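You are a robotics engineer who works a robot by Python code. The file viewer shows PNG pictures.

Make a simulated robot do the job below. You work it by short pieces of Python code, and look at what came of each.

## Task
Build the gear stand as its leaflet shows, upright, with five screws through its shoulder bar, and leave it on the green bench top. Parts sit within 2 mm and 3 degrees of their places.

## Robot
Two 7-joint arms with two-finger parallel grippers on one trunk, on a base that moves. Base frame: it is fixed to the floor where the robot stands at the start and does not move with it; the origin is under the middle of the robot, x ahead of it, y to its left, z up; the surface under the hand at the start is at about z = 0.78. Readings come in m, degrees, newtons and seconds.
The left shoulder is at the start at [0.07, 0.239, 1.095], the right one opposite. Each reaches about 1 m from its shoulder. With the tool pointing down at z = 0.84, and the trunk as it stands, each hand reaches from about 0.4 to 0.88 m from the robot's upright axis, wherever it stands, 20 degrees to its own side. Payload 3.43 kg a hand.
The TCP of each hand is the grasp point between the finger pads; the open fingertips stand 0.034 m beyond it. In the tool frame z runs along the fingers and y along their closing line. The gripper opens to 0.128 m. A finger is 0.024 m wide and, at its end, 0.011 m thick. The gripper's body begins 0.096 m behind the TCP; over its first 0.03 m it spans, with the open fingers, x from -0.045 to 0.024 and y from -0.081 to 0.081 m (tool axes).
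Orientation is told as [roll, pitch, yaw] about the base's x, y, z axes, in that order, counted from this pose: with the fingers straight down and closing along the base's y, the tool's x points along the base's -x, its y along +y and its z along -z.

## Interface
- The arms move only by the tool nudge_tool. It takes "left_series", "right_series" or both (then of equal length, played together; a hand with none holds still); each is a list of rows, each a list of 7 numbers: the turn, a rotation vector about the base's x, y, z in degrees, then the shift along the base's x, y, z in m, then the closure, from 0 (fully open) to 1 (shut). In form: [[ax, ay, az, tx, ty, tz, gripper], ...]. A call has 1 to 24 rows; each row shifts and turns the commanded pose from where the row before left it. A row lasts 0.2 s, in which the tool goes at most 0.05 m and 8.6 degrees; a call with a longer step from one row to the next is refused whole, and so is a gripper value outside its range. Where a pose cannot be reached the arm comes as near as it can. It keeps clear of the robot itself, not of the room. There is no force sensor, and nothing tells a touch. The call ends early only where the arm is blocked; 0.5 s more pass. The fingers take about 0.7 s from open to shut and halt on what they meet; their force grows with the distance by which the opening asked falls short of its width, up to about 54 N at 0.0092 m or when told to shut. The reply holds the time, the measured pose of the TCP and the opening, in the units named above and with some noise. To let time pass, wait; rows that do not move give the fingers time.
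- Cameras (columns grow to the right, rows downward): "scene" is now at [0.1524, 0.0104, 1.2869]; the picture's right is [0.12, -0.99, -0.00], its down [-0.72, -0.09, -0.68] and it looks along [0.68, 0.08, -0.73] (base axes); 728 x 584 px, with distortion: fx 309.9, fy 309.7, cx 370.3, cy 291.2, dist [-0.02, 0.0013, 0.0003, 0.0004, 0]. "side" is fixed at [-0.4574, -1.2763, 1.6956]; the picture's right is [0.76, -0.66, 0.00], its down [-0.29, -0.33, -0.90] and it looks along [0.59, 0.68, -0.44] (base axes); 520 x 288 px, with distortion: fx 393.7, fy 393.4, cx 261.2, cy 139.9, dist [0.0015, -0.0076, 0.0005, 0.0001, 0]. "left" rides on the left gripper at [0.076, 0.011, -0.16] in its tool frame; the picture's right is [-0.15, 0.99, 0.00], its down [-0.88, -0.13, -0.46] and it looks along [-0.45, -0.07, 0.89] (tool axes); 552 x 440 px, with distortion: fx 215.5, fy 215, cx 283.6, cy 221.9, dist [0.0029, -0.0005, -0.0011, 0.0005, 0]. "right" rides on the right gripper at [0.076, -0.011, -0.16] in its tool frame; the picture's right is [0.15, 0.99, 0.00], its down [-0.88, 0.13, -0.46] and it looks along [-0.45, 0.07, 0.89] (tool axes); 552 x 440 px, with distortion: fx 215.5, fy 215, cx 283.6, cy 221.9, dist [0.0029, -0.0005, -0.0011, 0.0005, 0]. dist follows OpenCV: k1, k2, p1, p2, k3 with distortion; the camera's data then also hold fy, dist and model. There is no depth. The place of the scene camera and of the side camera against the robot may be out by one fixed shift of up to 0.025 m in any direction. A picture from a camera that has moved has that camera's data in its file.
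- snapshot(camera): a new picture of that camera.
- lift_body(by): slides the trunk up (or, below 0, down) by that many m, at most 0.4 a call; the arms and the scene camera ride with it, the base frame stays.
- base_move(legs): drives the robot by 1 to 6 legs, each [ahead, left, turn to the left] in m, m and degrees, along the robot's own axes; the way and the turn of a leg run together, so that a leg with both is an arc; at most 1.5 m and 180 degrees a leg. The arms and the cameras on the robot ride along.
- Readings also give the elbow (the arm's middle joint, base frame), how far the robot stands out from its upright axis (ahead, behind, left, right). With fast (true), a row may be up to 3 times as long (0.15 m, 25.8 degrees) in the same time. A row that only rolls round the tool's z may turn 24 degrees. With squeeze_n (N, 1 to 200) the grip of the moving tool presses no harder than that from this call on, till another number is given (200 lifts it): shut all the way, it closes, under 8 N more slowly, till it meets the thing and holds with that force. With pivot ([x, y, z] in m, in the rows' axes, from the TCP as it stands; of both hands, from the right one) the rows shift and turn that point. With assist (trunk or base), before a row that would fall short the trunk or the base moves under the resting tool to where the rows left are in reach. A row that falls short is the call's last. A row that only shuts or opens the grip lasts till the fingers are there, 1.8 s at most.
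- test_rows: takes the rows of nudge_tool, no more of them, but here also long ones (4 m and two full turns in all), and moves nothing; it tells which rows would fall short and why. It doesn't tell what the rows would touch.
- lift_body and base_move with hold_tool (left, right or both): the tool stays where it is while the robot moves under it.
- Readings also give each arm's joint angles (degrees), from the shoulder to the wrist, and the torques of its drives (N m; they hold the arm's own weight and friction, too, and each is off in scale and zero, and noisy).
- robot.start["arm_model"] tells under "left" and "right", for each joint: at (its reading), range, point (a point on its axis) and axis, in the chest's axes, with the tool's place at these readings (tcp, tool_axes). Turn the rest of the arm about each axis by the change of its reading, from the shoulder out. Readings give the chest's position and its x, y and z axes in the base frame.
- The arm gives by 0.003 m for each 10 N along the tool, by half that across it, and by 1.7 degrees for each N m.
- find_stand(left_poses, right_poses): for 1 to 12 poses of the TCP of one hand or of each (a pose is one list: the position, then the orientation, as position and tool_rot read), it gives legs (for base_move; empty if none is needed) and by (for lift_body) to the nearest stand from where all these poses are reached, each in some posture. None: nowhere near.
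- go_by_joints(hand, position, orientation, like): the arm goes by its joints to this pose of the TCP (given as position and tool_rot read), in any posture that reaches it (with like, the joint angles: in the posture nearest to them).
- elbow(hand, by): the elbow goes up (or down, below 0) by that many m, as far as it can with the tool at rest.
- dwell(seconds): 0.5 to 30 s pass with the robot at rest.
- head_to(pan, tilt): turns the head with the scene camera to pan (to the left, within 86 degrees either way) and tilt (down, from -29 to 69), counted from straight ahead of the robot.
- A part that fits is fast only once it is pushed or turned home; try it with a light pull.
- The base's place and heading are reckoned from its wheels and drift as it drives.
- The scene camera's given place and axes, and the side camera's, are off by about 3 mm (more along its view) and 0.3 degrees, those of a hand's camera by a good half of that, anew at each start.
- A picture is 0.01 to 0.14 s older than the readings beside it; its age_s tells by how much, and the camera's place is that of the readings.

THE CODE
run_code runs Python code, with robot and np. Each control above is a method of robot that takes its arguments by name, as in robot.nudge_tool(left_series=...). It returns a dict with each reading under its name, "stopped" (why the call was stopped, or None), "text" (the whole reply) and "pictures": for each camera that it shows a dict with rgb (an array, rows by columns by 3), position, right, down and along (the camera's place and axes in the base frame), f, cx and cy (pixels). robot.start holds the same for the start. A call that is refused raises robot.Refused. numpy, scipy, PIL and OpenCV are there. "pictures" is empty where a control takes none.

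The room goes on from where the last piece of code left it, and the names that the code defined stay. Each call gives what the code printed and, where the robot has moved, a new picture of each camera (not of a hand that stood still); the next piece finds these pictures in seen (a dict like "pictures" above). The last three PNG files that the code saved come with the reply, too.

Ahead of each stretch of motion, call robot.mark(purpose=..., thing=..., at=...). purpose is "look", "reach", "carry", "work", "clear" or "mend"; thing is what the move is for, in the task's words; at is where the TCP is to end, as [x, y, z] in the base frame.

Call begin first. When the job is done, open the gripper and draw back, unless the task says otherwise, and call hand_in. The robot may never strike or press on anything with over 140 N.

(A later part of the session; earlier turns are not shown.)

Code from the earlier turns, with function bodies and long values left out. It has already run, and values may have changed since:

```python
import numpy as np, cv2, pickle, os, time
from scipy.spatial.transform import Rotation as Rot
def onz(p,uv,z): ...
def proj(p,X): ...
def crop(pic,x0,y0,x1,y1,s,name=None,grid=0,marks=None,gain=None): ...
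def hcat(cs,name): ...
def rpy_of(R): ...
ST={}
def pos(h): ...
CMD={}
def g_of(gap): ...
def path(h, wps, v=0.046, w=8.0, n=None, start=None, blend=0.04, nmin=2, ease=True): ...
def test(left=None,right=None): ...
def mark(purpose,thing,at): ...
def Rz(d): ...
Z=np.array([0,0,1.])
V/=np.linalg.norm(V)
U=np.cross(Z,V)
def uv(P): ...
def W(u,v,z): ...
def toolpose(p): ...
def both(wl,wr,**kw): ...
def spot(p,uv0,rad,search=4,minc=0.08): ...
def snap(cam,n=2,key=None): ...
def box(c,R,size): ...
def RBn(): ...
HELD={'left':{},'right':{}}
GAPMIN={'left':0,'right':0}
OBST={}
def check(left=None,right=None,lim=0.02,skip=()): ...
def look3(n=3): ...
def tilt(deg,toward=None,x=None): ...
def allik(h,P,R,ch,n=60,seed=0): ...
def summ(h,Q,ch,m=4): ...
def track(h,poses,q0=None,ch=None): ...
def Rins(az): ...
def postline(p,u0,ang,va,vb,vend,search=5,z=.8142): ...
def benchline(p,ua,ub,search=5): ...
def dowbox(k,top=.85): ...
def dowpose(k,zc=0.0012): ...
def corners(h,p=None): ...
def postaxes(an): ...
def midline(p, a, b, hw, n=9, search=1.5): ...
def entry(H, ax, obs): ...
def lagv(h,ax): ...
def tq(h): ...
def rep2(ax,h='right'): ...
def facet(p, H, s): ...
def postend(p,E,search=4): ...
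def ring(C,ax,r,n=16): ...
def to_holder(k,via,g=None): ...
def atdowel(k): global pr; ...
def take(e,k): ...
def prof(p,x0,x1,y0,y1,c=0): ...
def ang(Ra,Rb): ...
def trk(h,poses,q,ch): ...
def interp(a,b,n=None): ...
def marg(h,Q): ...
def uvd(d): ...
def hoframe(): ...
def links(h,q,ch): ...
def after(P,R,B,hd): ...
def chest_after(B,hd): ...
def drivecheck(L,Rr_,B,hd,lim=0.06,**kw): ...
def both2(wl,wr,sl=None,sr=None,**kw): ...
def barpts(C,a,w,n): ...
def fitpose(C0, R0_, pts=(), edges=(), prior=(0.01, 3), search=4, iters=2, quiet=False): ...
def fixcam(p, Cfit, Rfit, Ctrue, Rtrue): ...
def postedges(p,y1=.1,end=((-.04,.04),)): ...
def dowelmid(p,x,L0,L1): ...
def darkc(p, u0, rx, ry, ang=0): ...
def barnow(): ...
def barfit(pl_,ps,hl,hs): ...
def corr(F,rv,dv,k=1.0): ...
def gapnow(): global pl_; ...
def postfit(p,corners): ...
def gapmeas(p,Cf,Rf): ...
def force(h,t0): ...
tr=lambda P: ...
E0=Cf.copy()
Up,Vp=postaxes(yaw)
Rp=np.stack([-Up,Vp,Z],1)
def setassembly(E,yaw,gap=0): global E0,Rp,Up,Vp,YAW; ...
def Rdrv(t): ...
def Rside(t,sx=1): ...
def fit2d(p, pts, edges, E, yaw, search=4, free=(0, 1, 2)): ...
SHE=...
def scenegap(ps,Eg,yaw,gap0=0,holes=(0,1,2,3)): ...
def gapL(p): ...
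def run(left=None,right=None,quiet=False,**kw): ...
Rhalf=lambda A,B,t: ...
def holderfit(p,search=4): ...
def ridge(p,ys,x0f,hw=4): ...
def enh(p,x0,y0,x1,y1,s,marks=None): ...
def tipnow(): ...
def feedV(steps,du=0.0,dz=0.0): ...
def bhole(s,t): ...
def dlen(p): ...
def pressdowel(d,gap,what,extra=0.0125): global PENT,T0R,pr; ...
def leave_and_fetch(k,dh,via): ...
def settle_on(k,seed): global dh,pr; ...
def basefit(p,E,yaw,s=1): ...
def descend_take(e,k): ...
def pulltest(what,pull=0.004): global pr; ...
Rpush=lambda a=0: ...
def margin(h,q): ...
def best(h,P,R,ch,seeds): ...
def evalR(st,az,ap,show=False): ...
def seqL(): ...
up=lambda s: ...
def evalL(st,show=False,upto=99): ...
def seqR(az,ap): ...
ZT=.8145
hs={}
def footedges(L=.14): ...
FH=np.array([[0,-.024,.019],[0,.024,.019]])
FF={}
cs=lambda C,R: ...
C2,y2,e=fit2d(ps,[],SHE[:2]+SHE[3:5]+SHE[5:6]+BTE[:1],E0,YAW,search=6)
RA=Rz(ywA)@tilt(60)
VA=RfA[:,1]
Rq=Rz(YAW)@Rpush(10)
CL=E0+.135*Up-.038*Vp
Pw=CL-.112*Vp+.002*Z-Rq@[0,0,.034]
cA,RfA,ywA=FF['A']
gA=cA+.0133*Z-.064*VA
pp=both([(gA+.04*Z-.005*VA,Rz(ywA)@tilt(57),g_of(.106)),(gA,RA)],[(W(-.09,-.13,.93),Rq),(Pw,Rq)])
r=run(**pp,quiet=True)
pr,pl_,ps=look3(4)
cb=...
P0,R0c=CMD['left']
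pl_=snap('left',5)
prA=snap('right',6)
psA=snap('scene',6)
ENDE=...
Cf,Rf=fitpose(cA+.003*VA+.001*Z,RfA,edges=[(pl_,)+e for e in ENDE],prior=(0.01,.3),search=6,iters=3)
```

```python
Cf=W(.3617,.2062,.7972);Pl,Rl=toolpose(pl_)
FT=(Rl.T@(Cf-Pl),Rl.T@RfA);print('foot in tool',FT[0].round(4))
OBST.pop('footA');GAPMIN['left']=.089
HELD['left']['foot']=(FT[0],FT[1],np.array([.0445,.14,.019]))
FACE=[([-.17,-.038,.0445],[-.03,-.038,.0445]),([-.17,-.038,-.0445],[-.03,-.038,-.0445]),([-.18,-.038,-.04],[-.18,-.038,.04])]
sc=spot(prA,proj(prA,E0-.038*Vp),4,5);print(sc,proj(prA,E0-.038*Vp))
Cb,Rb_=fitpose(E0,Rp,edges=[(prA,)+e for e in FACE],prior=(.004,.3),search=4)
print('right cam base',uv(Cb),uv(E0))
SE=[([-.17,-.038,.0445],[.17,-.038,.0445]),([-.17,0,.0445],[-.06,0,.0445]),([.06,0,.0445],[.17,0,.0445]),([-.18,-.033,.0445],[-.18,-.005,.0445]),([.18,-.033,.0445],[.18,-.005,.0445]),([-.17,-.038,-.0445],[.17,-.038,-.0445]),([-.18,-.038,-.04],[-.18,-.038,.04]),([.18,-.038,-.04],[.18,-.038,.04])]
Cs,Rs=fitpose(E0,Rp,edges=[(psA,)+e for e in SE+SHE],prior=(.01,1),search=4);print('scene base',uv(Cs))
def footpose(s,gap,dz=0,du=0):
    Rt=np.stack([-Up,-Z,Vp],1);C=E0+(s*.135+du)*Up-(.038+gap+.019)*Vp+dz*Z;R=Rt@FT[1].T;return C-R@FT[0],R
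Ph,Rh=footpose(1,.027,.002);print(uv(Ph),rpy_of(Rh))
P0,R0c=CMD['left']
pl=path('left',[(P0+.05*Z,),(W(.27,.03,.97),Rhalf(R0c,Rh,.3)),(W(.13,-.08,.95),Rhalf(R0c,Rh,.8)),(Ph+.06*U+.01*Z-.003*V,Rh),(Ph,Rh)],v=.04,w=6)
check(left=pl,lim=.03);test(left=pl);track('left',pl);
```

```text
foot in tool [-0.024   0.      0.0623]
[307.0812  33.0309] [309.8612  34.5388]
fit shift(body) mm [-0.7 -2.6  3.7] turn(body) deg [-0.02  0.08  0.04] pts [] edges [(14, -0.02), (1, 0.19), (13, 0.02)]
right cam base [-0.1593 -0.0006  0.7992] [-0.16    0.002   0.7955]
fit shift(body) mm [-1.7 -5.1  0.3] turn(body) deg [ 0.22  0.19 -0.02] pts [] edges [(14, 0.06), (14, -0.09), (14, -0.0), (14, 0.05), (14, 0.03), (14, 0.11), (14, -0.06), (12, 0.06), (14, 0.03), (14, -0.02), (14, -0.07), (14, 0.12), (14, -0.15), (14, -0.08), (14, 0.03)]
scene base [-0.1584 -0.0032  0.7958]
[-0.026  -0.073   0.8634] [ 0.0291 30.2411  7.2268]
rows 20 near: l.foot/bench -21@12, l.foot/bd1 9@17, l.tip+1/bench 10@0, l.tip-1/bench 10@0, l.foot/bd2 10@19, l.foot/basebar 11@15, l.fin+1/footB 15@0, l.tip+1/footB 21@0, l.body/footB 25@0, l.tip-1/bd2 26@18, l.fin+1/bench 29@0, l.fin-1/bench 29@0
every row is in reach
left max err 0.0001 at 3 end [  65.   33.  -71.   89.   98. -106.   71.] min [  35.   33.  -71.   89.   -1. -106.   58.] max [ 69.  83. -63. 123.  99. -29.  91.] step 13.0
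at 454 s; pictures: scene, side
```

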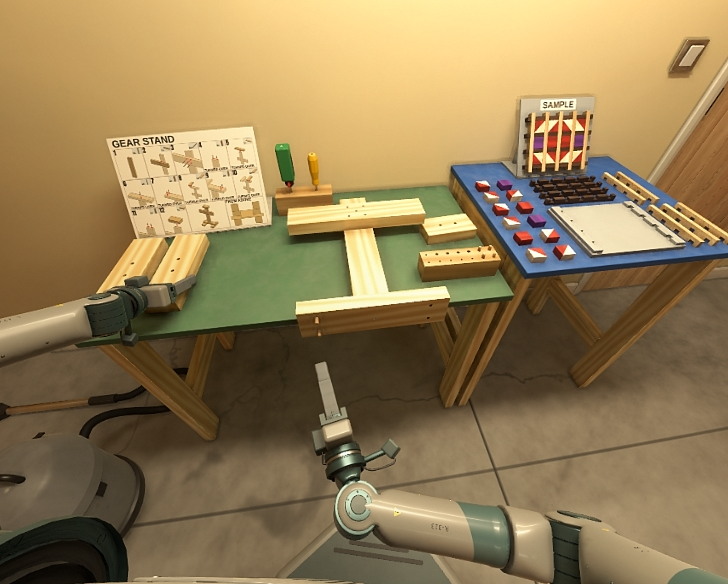

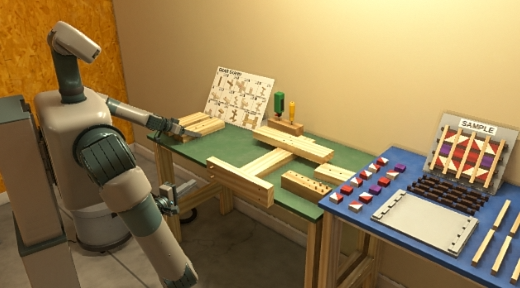

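```python
Ph,Rh=footpose(1,.029,.002)
pl=path('left',[(P0+.05*Z,),(W(.28,.02,.99),Rhalf(R0c,Rh,.3)),(W(.14,-.095,1.01),Rhalf(R0c,Rh,.75)),(Ph+.03*U+.06*Z-.005*V,Rh),(Ph,Rh)],v=.04,w=6)
check(left=pl,lim=.04);test(left=pl);track('left',pl);
```

```text
rows 21 near: l.foot/basebar 4@16, l.foot/bench 7@0, l.foot/bd1 9@17, l.foot/bd2 10@17, l.tip+1/bench 10@0, l.tip-1/bench 10@0, l.fin+1/footB 15@0, l.tip+1/footB 21@0, l.body/footB 25@0, l.fin+1/bench 29@0, l.fin-1/bench 29@0, l.fin+1/basebar 32@20, l.tip+1/basebar 32@20, l.foot/footB 32@0, l.tip-1/basebar 32@20, l.fin-1/basebar 32@20, l.tip-1/bd2 35@19, l.cam/bench 37@0
every row is in reach
left max err 0.0001 at 3 end [  65.   33.  -70.   89.   98. -106.   71.] min [  35.   33.  -70.   89.   -1. -110.   56.] max [ 73.  85. -60. 125. 102. -29.  91.] step 13.0
at 454 s; pictures: scene, side
```

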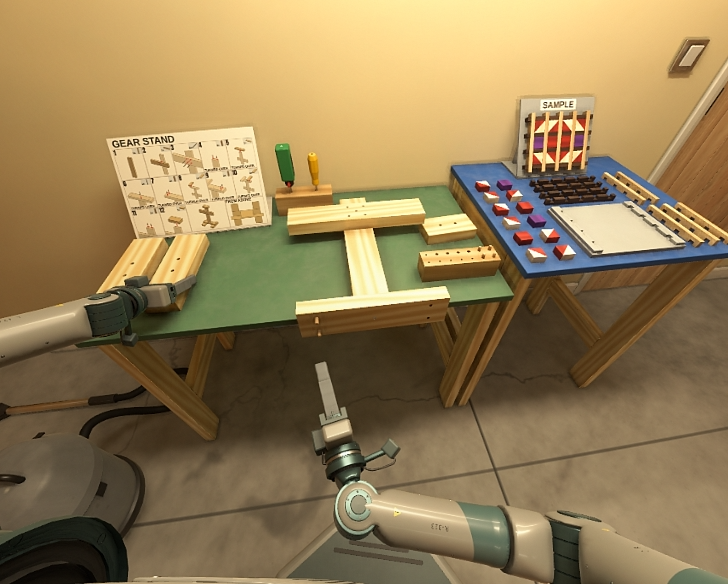

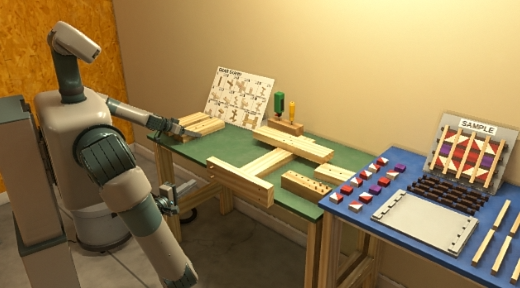

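```python
pl=path('left',[(P0+.05*Z,),(W(.29,.02,.985),Rhalf(R0c,Rh,.3)),(W(.18,-.095,.99),Rhalf(R0c,Rh,.75)),(Ph+.115*U+.05*Z-.015*V,Rh),(Ph+.03*U+.005*Z-.003*V,),(Ph,Rh)],v=.04,w=6)
check(left=pl,lim=.03);test(left=pl)
mark('carry','first foot to its dowels',Ph)
r=run(left=pl[:4],quiet=True);print(r['stopped'])
p2=snap('left',4);Pl,Rl=toolpose(p2)
crop(p2,160,110,400,260,4,'a.png',grid=20,marks=proj(p2,cs(Pl+Rl@FT[0],Rl@FT[1])),gain=1.0)
```

```text
rows 22 near: l.foot/bench 7@0, l.tip+1/bench 10@0, l.tip-1/bench 10@0, l.foot/bd1 12@21, l.foot/bd2 12@21, l.fin+1/footB 15@0, l.tip+1/footB 21@0, l.body/footB 25@0, l.foot/basebar 29@21, l.fin+1/bench 29@0, l.fin-1/bench 29@0, l.tip-1/bd2 29@20
every row is in reach
None
at 456 s; pictures: scene, left, side, a.png
```

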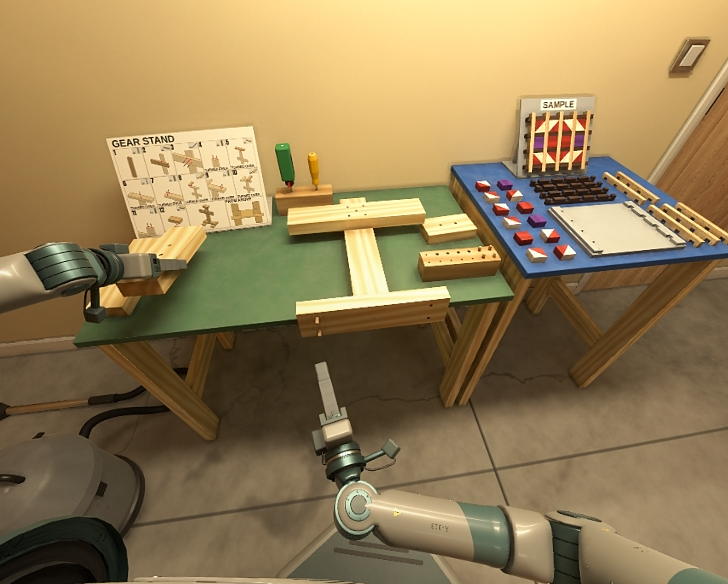

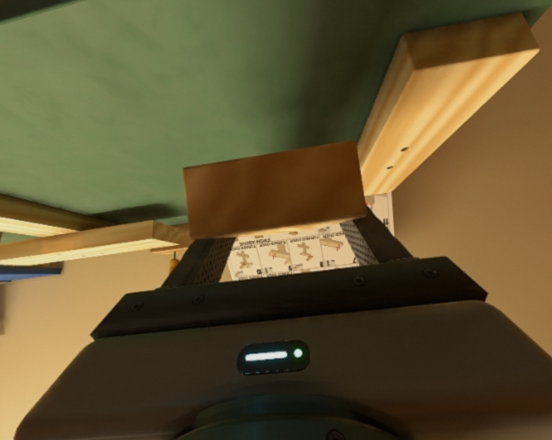

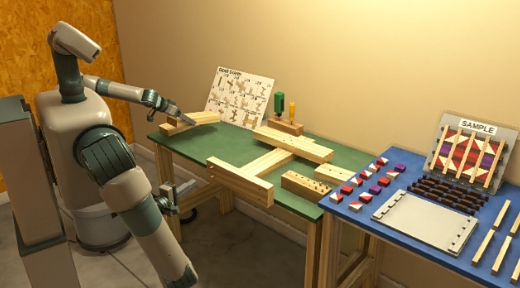

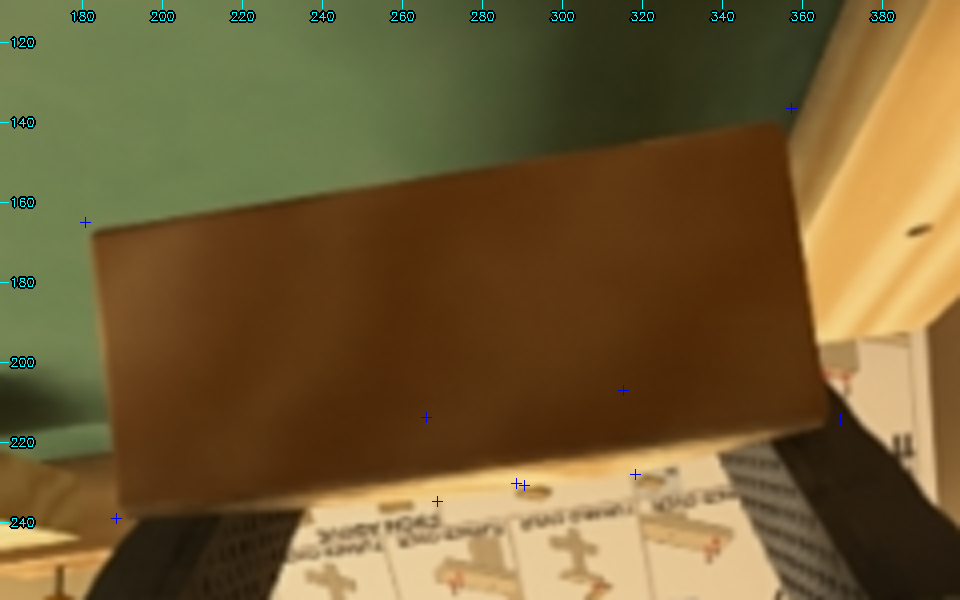

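```python
r=run(left=pl[4:],quiet=True);print(r['stopped'],ST['left_joint angles']);rep2(V,'left')
pr,pl_,ps=look3(5)
Pl,Rl=toolpose(pl_);Cf,Rf=Pl+Rl@FT[0],Rl@FT[1];print(uv(Cf))
crop(pl_,100,130,460,300,3,'a.png',grid=20,marks=proj(pl_,np.vstack([cs(Cf,Rf),cb])),gain=.9)
crop(pr,100,20,480,260,3,'b.png',grid=20,marks=proj(pr,np.vstack([cs(Cf,Rf),cb])),gain=.8)
crop(ps,260,220,400,400,5,'c.png',grid=20,marks=proj(ps,np.vstack([cs(Cf,Rf),cb])),gain=.8)
```

```text
None [71.6, 35.2, -81.2, 90.5, 103.1, -99.0, 70.7]
t 460.0 tcp [-0.0272 -0.0762  0.862 ] lag uvz [1.2 1.2 1.4] gap 0.0886 rot [ 0.3  0.1 -0.4] other [-0.0342 -0.1839  0.7973] tq [29.19  2.31 14.83  4.42  1.45 -0.18  0.23]
[-0.0277 -0.0867  0.796 ]
at 460 s; pictures: scene, left, side, a.png, b.png, c.png
```

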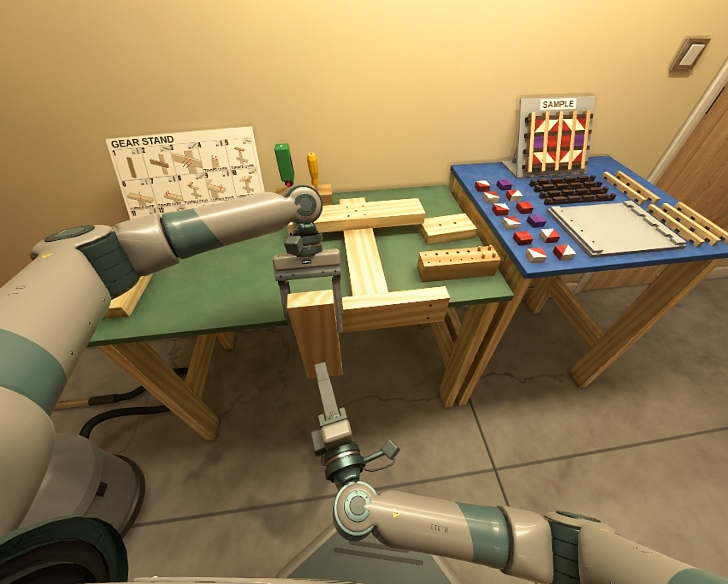

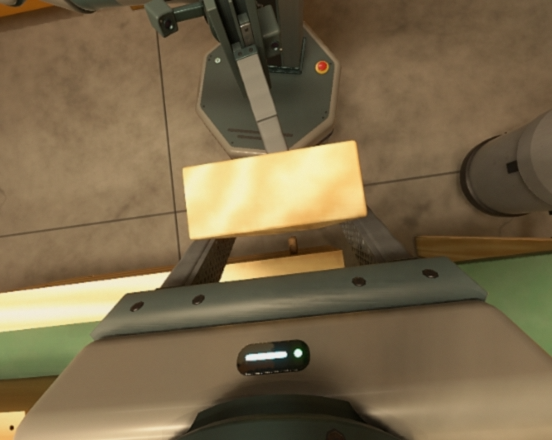

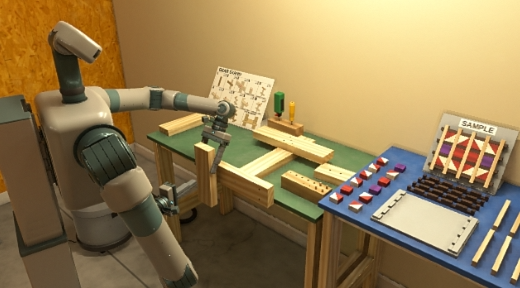

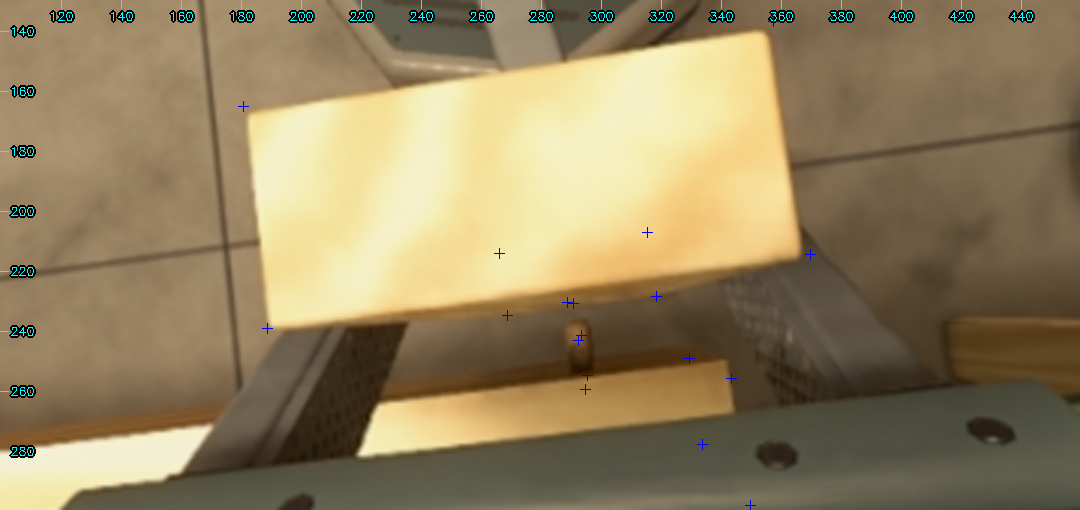

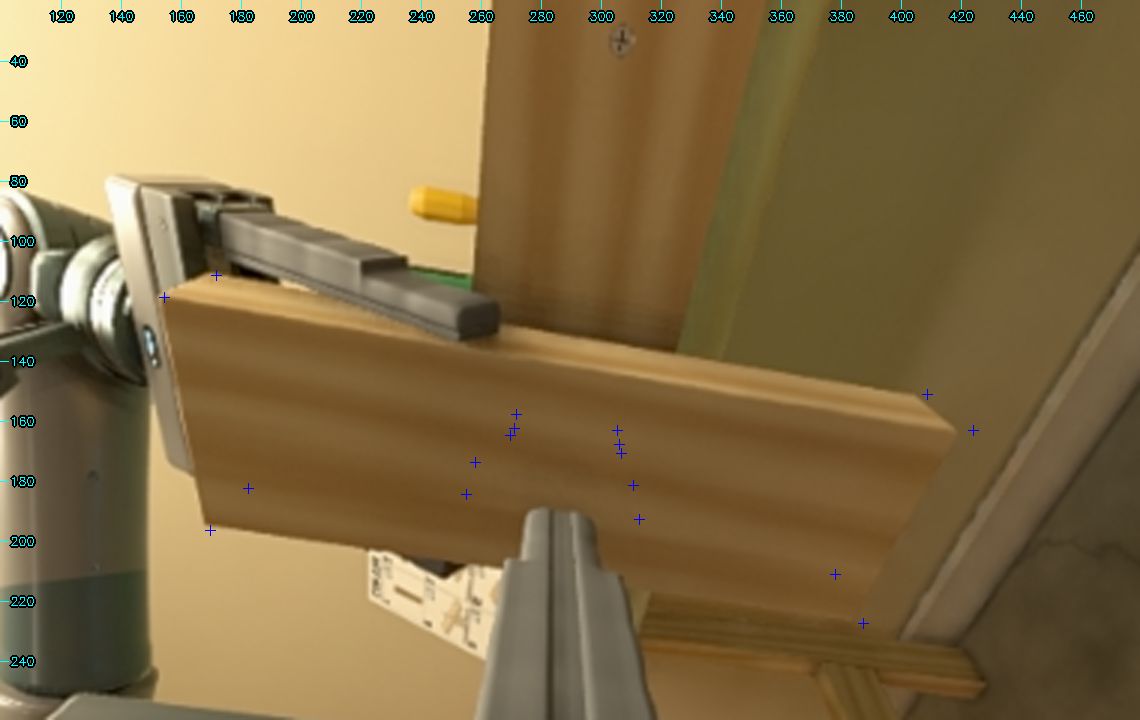

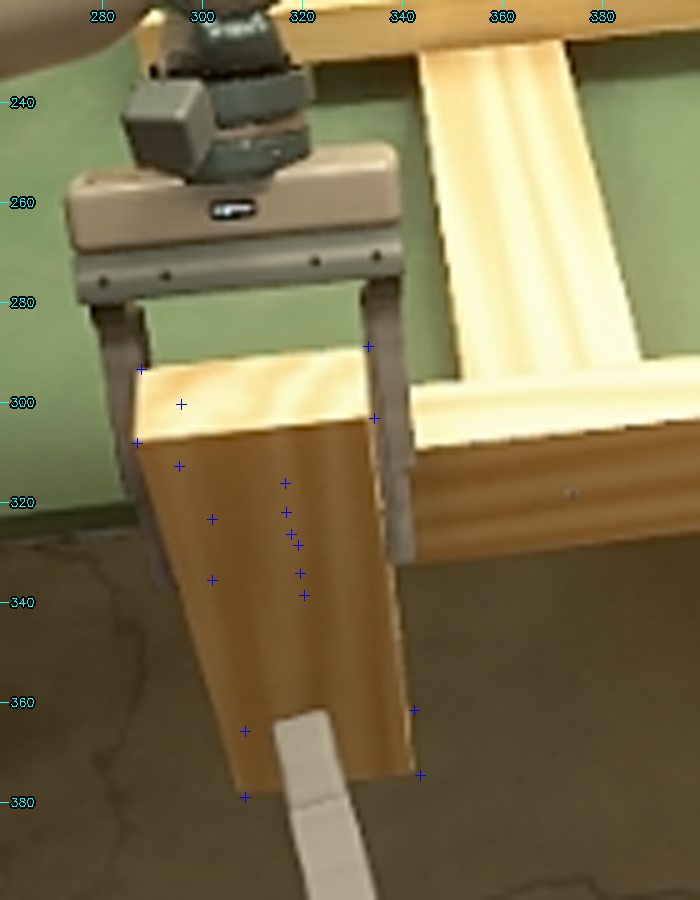

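```python
def fedR(L=.14,w=.0445,h=.019):
    # foot frame: x=-U, y=down, z=towards base.  right camera sees back face (z=-h) and right side (x=+w)
    return [([w,-L+.005,-h],[w,-.07,-h],10),([w,-.02,-h],[w,L-.005,-h]),([-w,-L+.005,-h],[-w,-.05,-h],10),([-w,.05,-h],[-w,L-.005,-h],10),
            ([-w+.004,-L,-h],[w-.004,-L,-h]),([-w+.004,L,-h],[w-.004,L,-h]),([w,-.015,h],[w,L-.005,h]),([w,L,-h+.004],[w,L,h-.004],6),([w,-L,-h+.004],[w,-L,h-.004],6)]
for L_ in(.14,.139,.138,.137):
    C1,R1=fitpose(Cf,Rf,edges=[(pr,)+e for e in fedR(L_)],prior=(.02,3),search=7,iters=3);print(L_,uv(C1).round(4))
FACE2=[([-.17,-.038,.0445],[.03,-.038,.0445],24),([-.18,-.038,-.04],[-.18,-.038,.04])]
hcat([enh(prA,300,20,370,200,5),enh(prA,255,145,320,200,14)],'a.png')
```

```text
fit shift(body) mm [-1.3 -3.7  3.1] turn(body) deg [-0.36  0.12  0.3 ] pts [] edges [(10, 0.06), (14, -0.06), (9, -0.09), (8, 0.03), (13, 0.13), (0, None), (14, -0.0), (6, 0.01), (6, -0.25)]
0.14 [-0.0264 -0.0837  0.7997]
fit shift(body) mm [-1.  -4.1  2.3] turn(body) deg [-0.34  0.33  0.29] pts [] edges [(10, 0.06), (14, -0.05), (9, -0.18), (8, -0.07), (13, 0.07), (0, None), (14, 0.15), (6, 0.21), (6, -0.18)]
0.139 [-0.0268 -0.0844  0.8002]
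fit shift(body) mm [-0.6 -4.7  1.6] turn(body) deg [-0.37  0.51  0.27] pts [] edges [(10, 0.04), (14, -0.02), (9, -0.26), (8, -0.18), (13, 0.01), (0, None), (14, 0.29), (6, 0.41), (6, -0.12)]
0.138 [-0.0271 -0.0851  0.8007]
fit shift(body) mm [-0.3 -5.3  0.9] turn(body) deg [-0.43  0.69  0.25] pts [] edges [(10, 0.04), (14, -0.02), (9, -0.32), (8, -0.28), (13, -0.04), (0, None), (14, 0.42), (6, 0.67), (6, -0.08)]
0.137 [-0.0274 -0.0858  0.8013]
at 460 s; pictures: a.png
```

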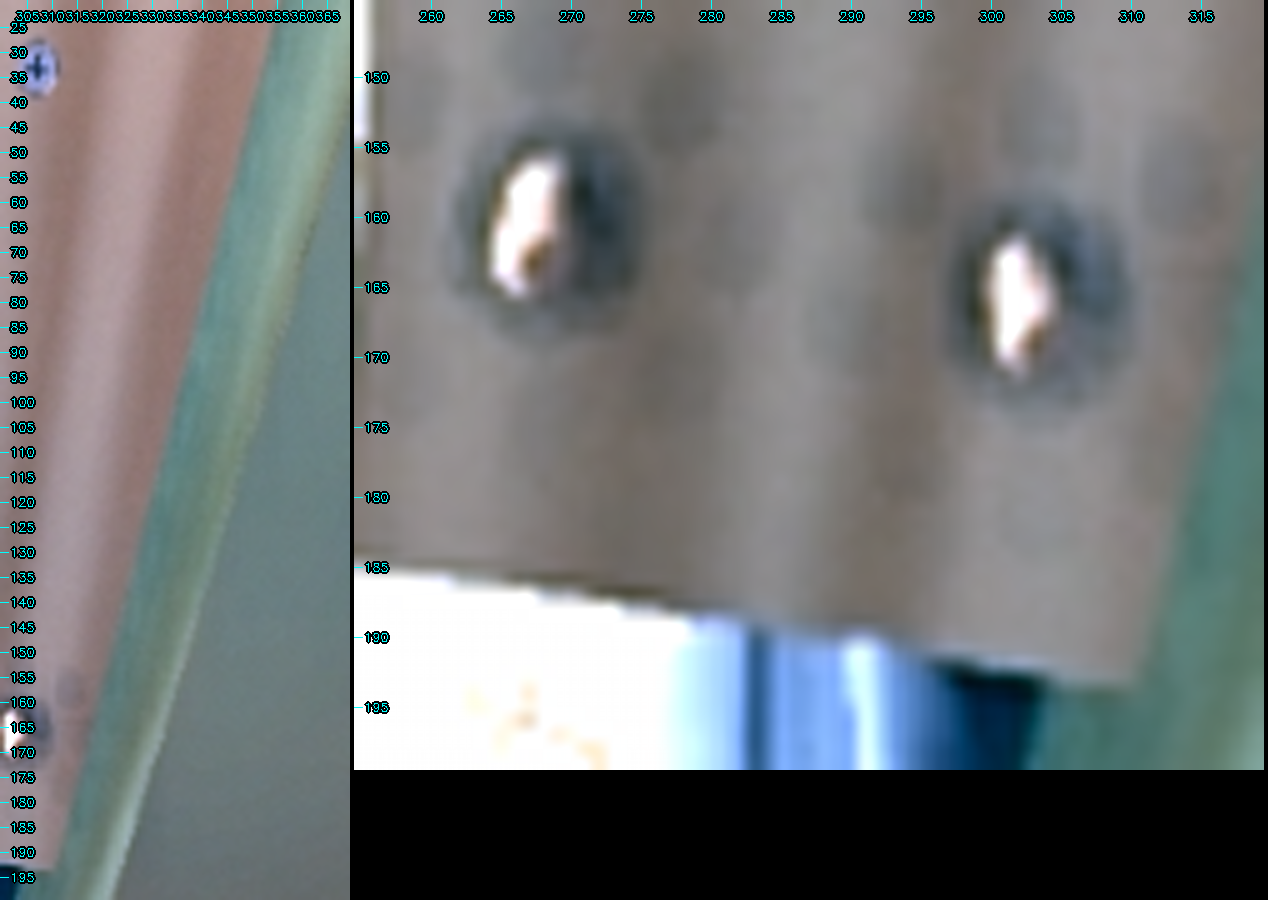

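```python
def boost(p,like=None,k=3):
    q=dict(p);w=p['rgb'].astype(np.float32);lum=w.mean(2,keepdims=True);q['rgb']=np.clip(lum+(w-lum)*1.0+k*((w[...,0:1]-w[...,1:2])-20)*np.array([1,0,0]),0,600)
    if like is not None:
        for n in('position','right','down','along'): q[n]=like[n]
    return q
def relfoot(Cf_,Rf_,Cb_,Rb_,s):
    o=[]
    for t,m in((1,FH[0]),(-1,FH[1])):
        X=Rb_.T@(Cf_+Rf_@m-Cb_)-np.array([-s*.135,-.038,t*.024]);o.append([-X[0],X[1],X[2]])
    rv=np.degrees(Rot.from_matrix(Rb_.T@Rf_@np.array([[1,0,0],[0,0,1],[0,-1,0.]]).T).as_rotvec())
    print('holes - dowel roots (u,v,z) mm upper',np.round(np.array(o[0])*1e3,1),'lower',np.round(np.array(o[1])*1e3,1),'turn about(-u,v,z)',rv.round(2));return np.mean(o,0),rv
bA=boost(prA);b1=boost(pr,prA)
FACE=[([-.17,-.038,.0445],[.0,-.038,.0445],24),([-.17,-.038,-.0445],[.0,-.038,-.0445],24),([-.18,-.038,-.04],[-.18,-.038,.04])]
CbR,RbR=fitpose(E0+.003*Z-.002*V,Rp,pts=[(bA,np.array([0,-.038,0]),sc)],edges=[(bA,)+e for e in FACE],prior=(.01,1),search=3,iters=3);print('base',uv(CbR))
C1,R1=fitpose(Cf+.003*Z+.003*V,Rf,edges=[(b1,)+e for e in fedR()],prior=(.02,3),search=3,iters=3);print('foot',uv(C1))
relfoot(C1,R1,CbR,RbR,1)
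# left camera
BTL=[([-.17,-.038,.0445],[-.07,-.038,.0445]),([-.03,-.038,.0445],[.12,-.038,.0445]),([-.18,-.036,.0445],[-.18,-.024,.0445],5),([.0,0,.0445],[.12,0,.0445])]
CbL,yL,e=fit2d(pl_,[],BTL,E0-.005*V,YAW,search=5);print('left base',uv(CbL),yL,e)
CfL,RfL=fitpose(Cf-.003*Z,Rf,edges=[(pl_,)+e for e in ENDE],prior=(.01,.2),search=4,iters=3)
relfoot(CfL,RfL,CbL,Rz(yL)@RBn(),1)
# scene
fS=[([-.04,-.14,.019],[.04,-.14,.019]),([-.04,-.14,-.019],[.04,-.14,-.019]),([-.0445,-.135,-.019],[-.0445,.135,-.019],24),([.0445,.0,-.019],[.0445,.135,-.019]),([-.04,.14,-.019],[-.015,.14,-.019],6),([-.0445,-.14,-.015],[-.0445,-.14,.015],6)]
s1=boost(ps,psA,0);CfS,RfS=fitpose(Cf,Rf,edges=[(s1,)+e for e in fS],prior=(.01,.7),search=3,iters=3);relfoot(CfS,RfS,Cs,Rs,1)
a,b=midline(pl_,(292.2,240),(293.3,250),4.2,n=5)
crop(pl_,260,215,350,270,12,'a.png',grid=5,marks=proj(pl_,np.array([CfL+RfL@FH[0],CfL+RfL@FH[0]+.012*Vp,CfL+RfL@FH[0]+.025*Vp])),gain=.7)
```

```text
fit shift(body) mm [ 0.4 -2.1  0.5] turn(body) deg [0.29 0.2  0.1 ] pts [[-0.0, 0.0]] edges [(24, -0.06), (24, -0.05), (14, -0.07)]
base [-0.1604 -0.0021  0.799 ]
fit shift(body) mm [-1.  -2.2 -0.7] turn(body) deg [-0.8   0.11  0.11] pts [] edges [(10, -0.03), (14, -0.06), (9, -0.11), (9, -0.17), (14, -0.11), (14, -0.01), (14, 0.1), (6, -0.02), (6, 0.02)]
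foot [-0.0267 -0.0844  0.8012]
holes - dowel roots (u,v,z) mm upper [ -0.4 -22.9   1.8] lower [ -0.2 -23.9   1.8] turn about(-u,v,z) [-1.16  0.22 -0.35]
Traceback (most recent call last):
  File "code254", line 19, in <module>
    CbL,yL,e=fit2d(pl_,[],BTL,E0-.005*V,YAW,search=5);print('left base',uv(CbL),yL,e)
             ~~~~~^^^^^^^^^^^^^^^^^^^^^^^^^^^^^^^^^^^
  File "code173", line 10, in fit2d
    for A,B in edges:
        ^^^
ValueError: too many values to unpack (expected 2)
at 460 s; pictures: none, as the robot has not moved
```

```python
BTL=[([-.17,-.038,.0445],[-.08,-.038,.0445]),([-.03,-.038,.0445],[.12,-.038,.0445]),([-.18,-.036,.0445],[-.18,-.024,.0445]),([.0,0,.0445],[.12,0,.0445])]
CbL,yL,e=fit2d(pl_,[],BTL,E0-.005*V,YAW,search=5);print('left base',uv(CbL),yL,e)
CfL,RfL=fitpose(Cf-.003*Z,Rf,edges=[(pl_,)+e for e in ENDE],prior=(.01,.2),search=4,iters=3)
relfoot(CfL,RfL,CbL,Rz(yL)@RBn(),1)
fS=[([-.04,-.14,.019],[.04,-.14,.019]),([-.04,-.14,-.019],[.04,-.14,-.019]),([-.0445,-.135,-.019],[-.0445,.135,-.019],24),([.0445,.0,-.019],[.0445,.135,-.019]),([-.04,.14,-.019],[-.015,.14,-.019],6),([-.0445,-.14,-.015],[-.0445,-.14,.015],6)]
s1=boost(ps,psA,0);CfS,RfS=fitpose(Cf,Rf,edges=[(s1,)+e for e in fS],prior=(.01,.7),search=3,iters=3);relfoot(CfS,RfS,Cs,Rs,1)
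a,b=midline(pl_,(292.2,240),(293.3,250),4.2,n=5)
crop(pl_,260,215,350,270,12,'a.png',grid=5,marks=proj(pl_,np.array([CfL+RfL@FH[0],CfL+RfL@FH[0]+.012*Vp,CfL+RfL@FH[0]+.025*Vp])),gain=.7)
```

```text
left base [-0.1609 -0.0042  0.7955] 0.5427798031470114 0.5247275537936106
fit shift(body) mm [ 0.8 -0.8  0.4] turn(body) deg [ 0.09 -0.08 -0.03] pts [] edges [(14, 0.22), (14, -0.27), (14, -0.1), (14, 0.12)]
holes - dowel roots (u,v,z) mm upper [ -2.  -23.9  -1.7] lower [ -1.7 -23.8  -1.7] turn about(-u,v,z) [0.02 0.27 0.1 ]
fit shift(body) mm [-2.3 -2.  -1.9] turn(body) deg [-0.01  0.04  0.23] pts [] edges [(14, 0.21), (14, -0.15), (24, 0.05), (14, -0.15), (6, -0.69), (6, -0.13)]
holes - dowel roots (u,v,z) mm upper [ -1.3 -26.8   2. ] lower [ -1.  -27.1   2. ] turn about(-u,v,z) [-0.31  0.34 -0.17]
  midline [291.4  240.09] [293.32 250.  ] width [6.6 6.5 7.4 8.9 8.5] res 0.6
at 460 s; pictures: a.png
```

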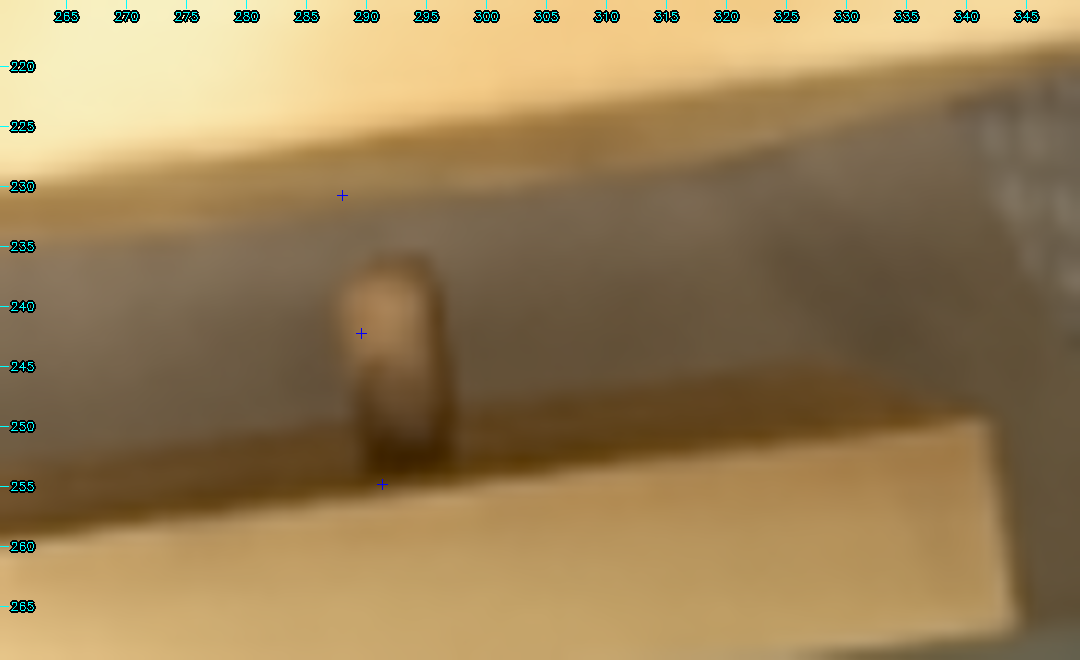

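```python
def footmove(du,dv,dz,ru=0,rv=0,rz=0):
    P0,R0c=CMD['left'];C=P0+R0c@FT[0];T=Rot.from_rotvec(np.radians(-ru*Up+rv*Vp+rz*Z)).as_matrix();R=T@R0c
    return C+(du*Up+dv*Vp+dz*Z)*1e-3-R@FT[0],R
P1,R1c=footmove(1.0,4.5,-1.9,ru=.4,rv=-.28)
mark('carry','first foot onto its dowels',P1+.019*Vp)
r=run(left=path('left',[(P1,R1c)],v=.003)+[(P1,R1c,1)],quiet=True);rep2(V,'left')
def measfoot(s=1):
    global pr,pl_,ps,C1,R1
    pr,pl_,ps=look3(5);Pl,Rl=toolpose(pl_);Cf,Rf=Pl+Rl@FT[0],Rl@FT[1]
    C1,R1=fitpose(Cf+.004*Z+.002*V,Rf,edges=[(boost(pr,prA),)+e for e in fedR()],prior=(.02,2),search=4,iters=3,quiet=True);print('right',end=' ');o1=relfoot(C1,R1,CbR,RbR,s)
    CfS,RfS=fitpose(Cf,Rf,edges=[(boost(ps,psA,0),)+e for e in fS],prior=(.01,.7),search=3,iters=3,quiet=True);print('scene',end=' ');o2=relfoot(CfS,RfS,Cs,Rs,s)
    CfL,RfL=fitpose(Cf-.003*Z,Rf,edges=[(pl_,)+e for e in ENDE],prior=(.01,.2),search=4,iters=3,quiet=True)
    CbL,yL,e=fit2d(pl_,[],BTL,E0-.005*V,YAW,search=5);print('left ',end=' ');o3=relfoot(CfL,RfL,CbL,Rz(yL)@RBn(),s)
    crop(pl_,250,210,350,270,11,'a.png',grid=5,marks=proj(pl_,np.vstack([[CfL+RfL@FH[0],CfL+RfL@FH[0]+.012*Vp],cs(CfL,RfL)[[3,7]]])),gain=.7)
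measfoot()
```

```text
t 460.7 tcp [-0.0254 -0.0723  0.8602] lag uvz [0.8 1.3 1.4] gap 0.0886 rot [ 0.4 -0.1 -0.3] other [-0.0343 -0.1838  0.7974] tq [28.5   2.3  14.13  2.79  1.6  -0.35  0.12]
right holes - dowel roots (u,v,z) mm upper [  1.  -18.7   0. ] lower [  1.1 -19.    0. ] turn about(-u,v,z) [-0.41  0.05 -0.5 ]
scene holes - dowel roots (u,v,z) mm upper [  0.1 -22.7   1.3] lower [  0.2 -22.4   1.3] turn about(-u,v,z) [ 0.46  0.18 -0.09]
left  holes - dowel roots (u,v,z) mm upper [ -0.6 -19.6  -3.4] lower [ -0.6 -19.2  -3.4] turn about(-u,v,z) [ 0.5  -0.02  0.02]
at 461 s; pictures: scene, left, side, a.png
```

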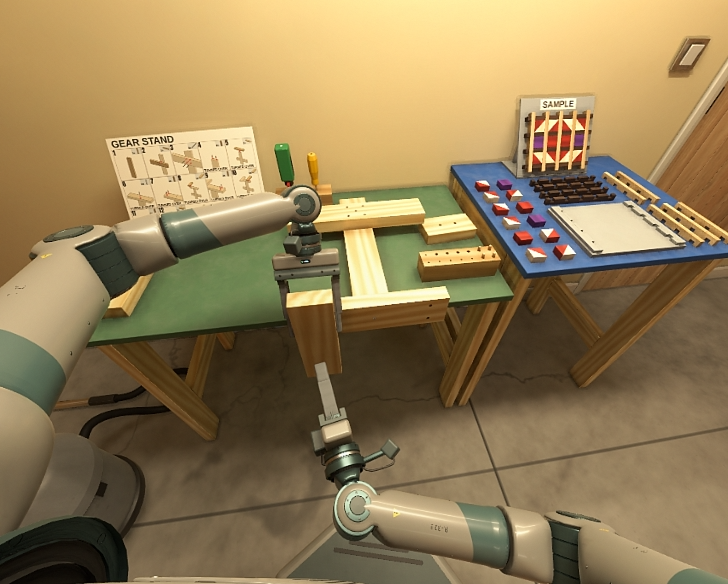

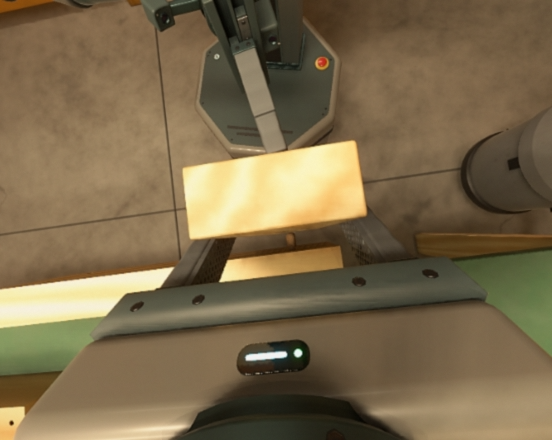

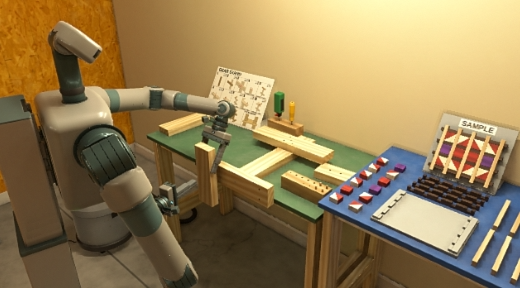

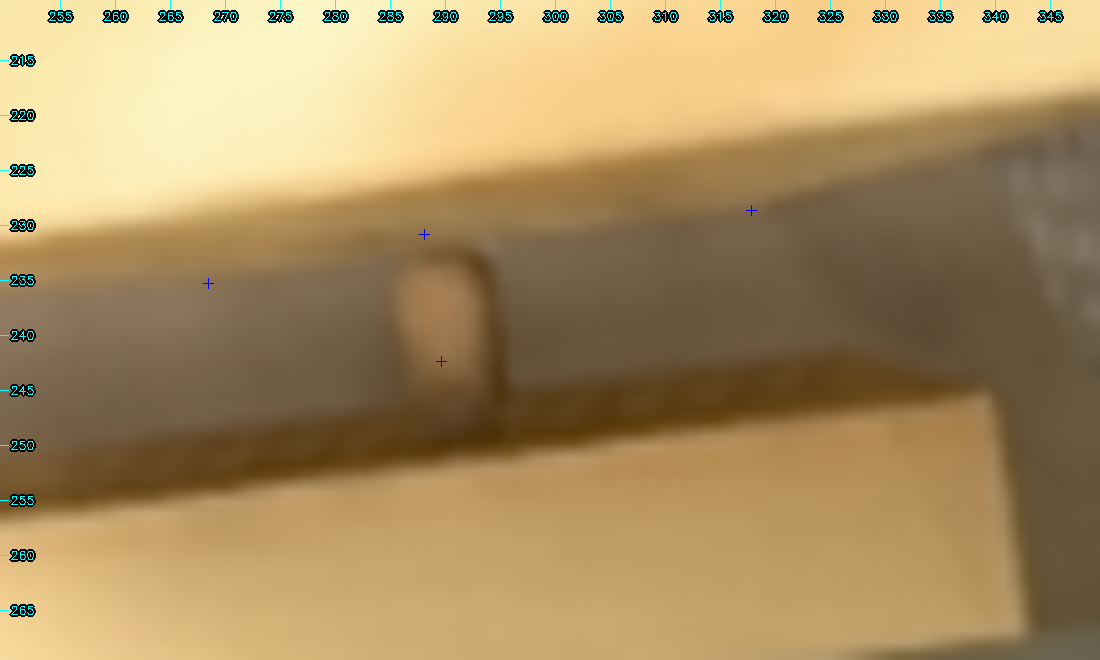

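```python
T0L=tq('left');LL0=CMD['left'][0]-pos('left');Pl0=pos('left')
P1,R1c=footmove(-0.2,7.5,-0.3)
CLr=CbR+RbR@np.array([-.135,-.038,0]);print(uv(CLr))
Rq=Rz(YAW)@Rpush(4)
Pq=CLr-(.012+.038+.008)*Vp-.003*Z-Rq@[0,0,.034]
pp=both([(P1,R1c)],[(Pq,Rq)],n=None) if False else None
pL=path('left',[(P1,R1c)],v=.002);pR=path('right',[(Pq,Rq)],n=len(pL));print(len(pL))
mark('work','start the first foot on its dowels',P1)
r=run(left=pL,right=pR,quiet=True);print(r['stopped'],'went',uvd(pos('left')-Pl0).round(4),'lag',(uvd(CMD['left'][0]-pos('left')-LL0)*1e3).round(1),force('left',T0L))
pr,pl_,ps=look3(4)
crop(pl_,230,130,370,275,7,'a.png',grid=10,gain=.7)
```

```text
[-0.0259 -0.042   0.7992]
6
None went [0.0009 0.0078 0.0012] lag [-1.  -0.3 -1.5] (array([-1.5,  5.3, -3.5]), array([-0.4 , -0.09,  0.01]))
at 462 s; pictures: scene, right, left, side, a.png
```

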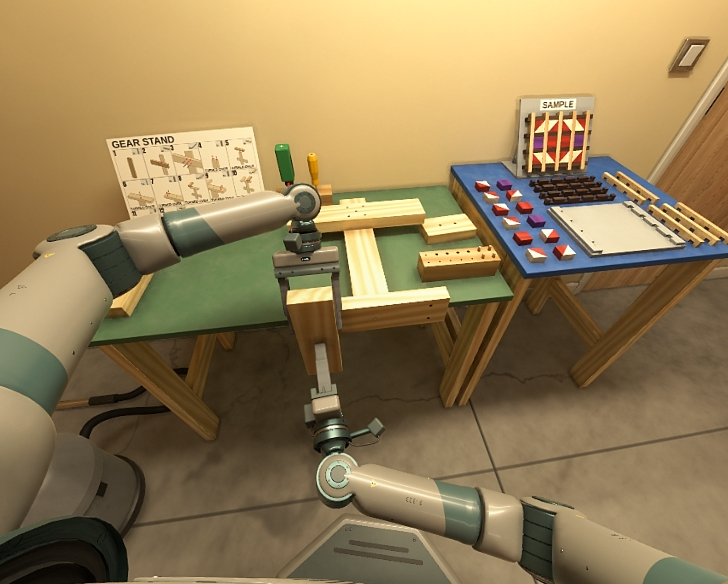

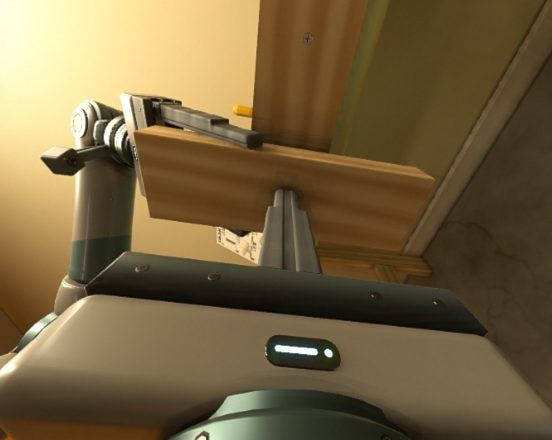

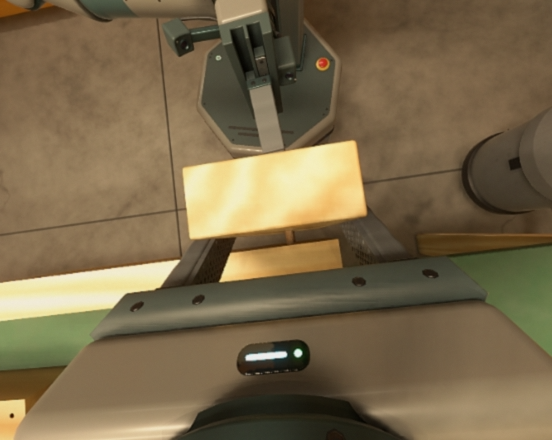

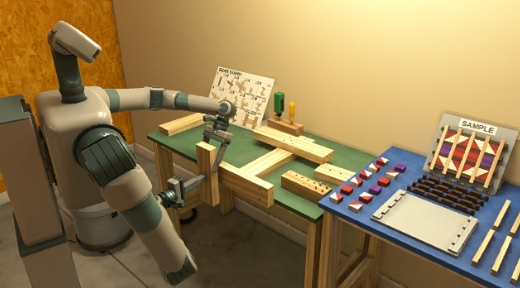

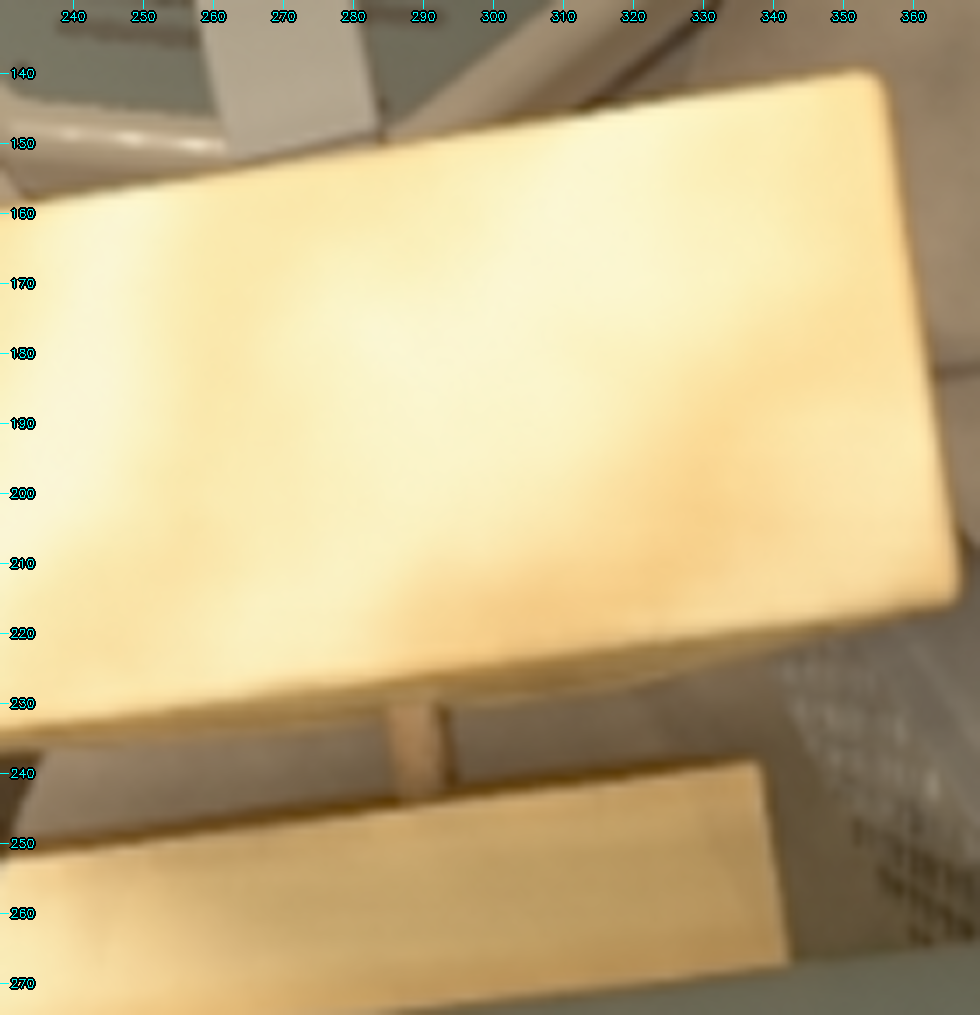

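```python
def gapL(p,s=1,edges=None):
    Pl,Rl=toolpose(p);Cf,Rf=Pl+Rl@FT[0],Rl@FT[1]
    CfL,RfL=fitpose(Cf-.003*Z,Rf,edges=[(p,)+e for e in ENDE],prior=(.01,.2),search=5,iters=3,quiet=True)
    CbL,yL,e=fit2d(p,[],edges or BTL,ELAST[0],YAW,search=4);ELAST[0]=CbL;print('base',uv(CbL).round(4),round(yL,2),round(e,2),'foot in tool',((Rl.T@(CfL-Pl)-FT[0])*1e3).round(1),end=' ');return relfoot(CfL,RfL,CbL,Rz(yL)@RBn(),s)
ELAST=[CbL];gapL(pl_)
T0R=tq('right');LR0=CMD['right'][0]-pos('right');Pr0=pos('right');Pl1=pos('left')
def push2(dr,dl,free=0,n=8):
    PR,RR=CMD['right'];PL,RL=CMD['left'];a=np.linspace(0,dr,n+1)[1:]
    pR=[(PR+x*1e-3*Vp,RR,1) for x in a];pL=[(PL+dl*1e-3*max(0,(x-free)/(dr-free))*Vp,RL,1) for x in a]
    r=run(left=pL,right=pR,quiet=True)
    print(r['stopped'],'| R went',(uvd(pos('right')-Pr0)*1e3).round(1),'lag',(uvd(CMD['right'][0]-pos('right')-LR0)*1e3).round(1),force('right',T0R)[0])
    print('L went',(uvd(pos('left')-Pl1)*1e3).round(1),'lag',(uvd(CMD['left'][0]-pos('left')-LL0)*1e3).round(1),force('left',T0L))
mark('work','press the first foot home',CMD['right'][0]+.022*Vp)
push2(27,7,8,9)
pl_=snap('left',4);gapL(pl_)
crop(pl_,170,130,380,275,5,'a.png',grid=10,gain=.7)
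```

```text
base [-0.1601 -0.0046  0.7955] 0.56 0.21 foot in tool [-1.4 -0.8  1.7] holes - dowel roots (u,v,z) mm upper [ -0.2 -13.6  -1.7] lower [ -0.4 -13.6  -1.7] turn about(-u,v,z) [ 0.04 -0.25  0.  ]
None | R went [ 1.7 13.9 -0.8] lag [-1.4 13.1  0.8] [ 3.9 33.5 -3.9]
L went [0.1 5.5 1. ] lag [-1.   1.2 -2.5] (array([-3.2,  0.8,  0.6]), array([-0.5 ,  0.12, -0.05]))
base [-0.1619 -0.0034  0.7955] 0.32 0.12 foot in tool [-1.4 -0.8  1.7] holes - dowel roots (u,v,z) mm upper [-0.1 -8.8 -2.2] lower [-0.3 -8.6 -2.2] turn about(-u,v,z) [ 0.2  -0.24  0.31]
at 464 s; pictures: scene, right, left, side, a.png
```

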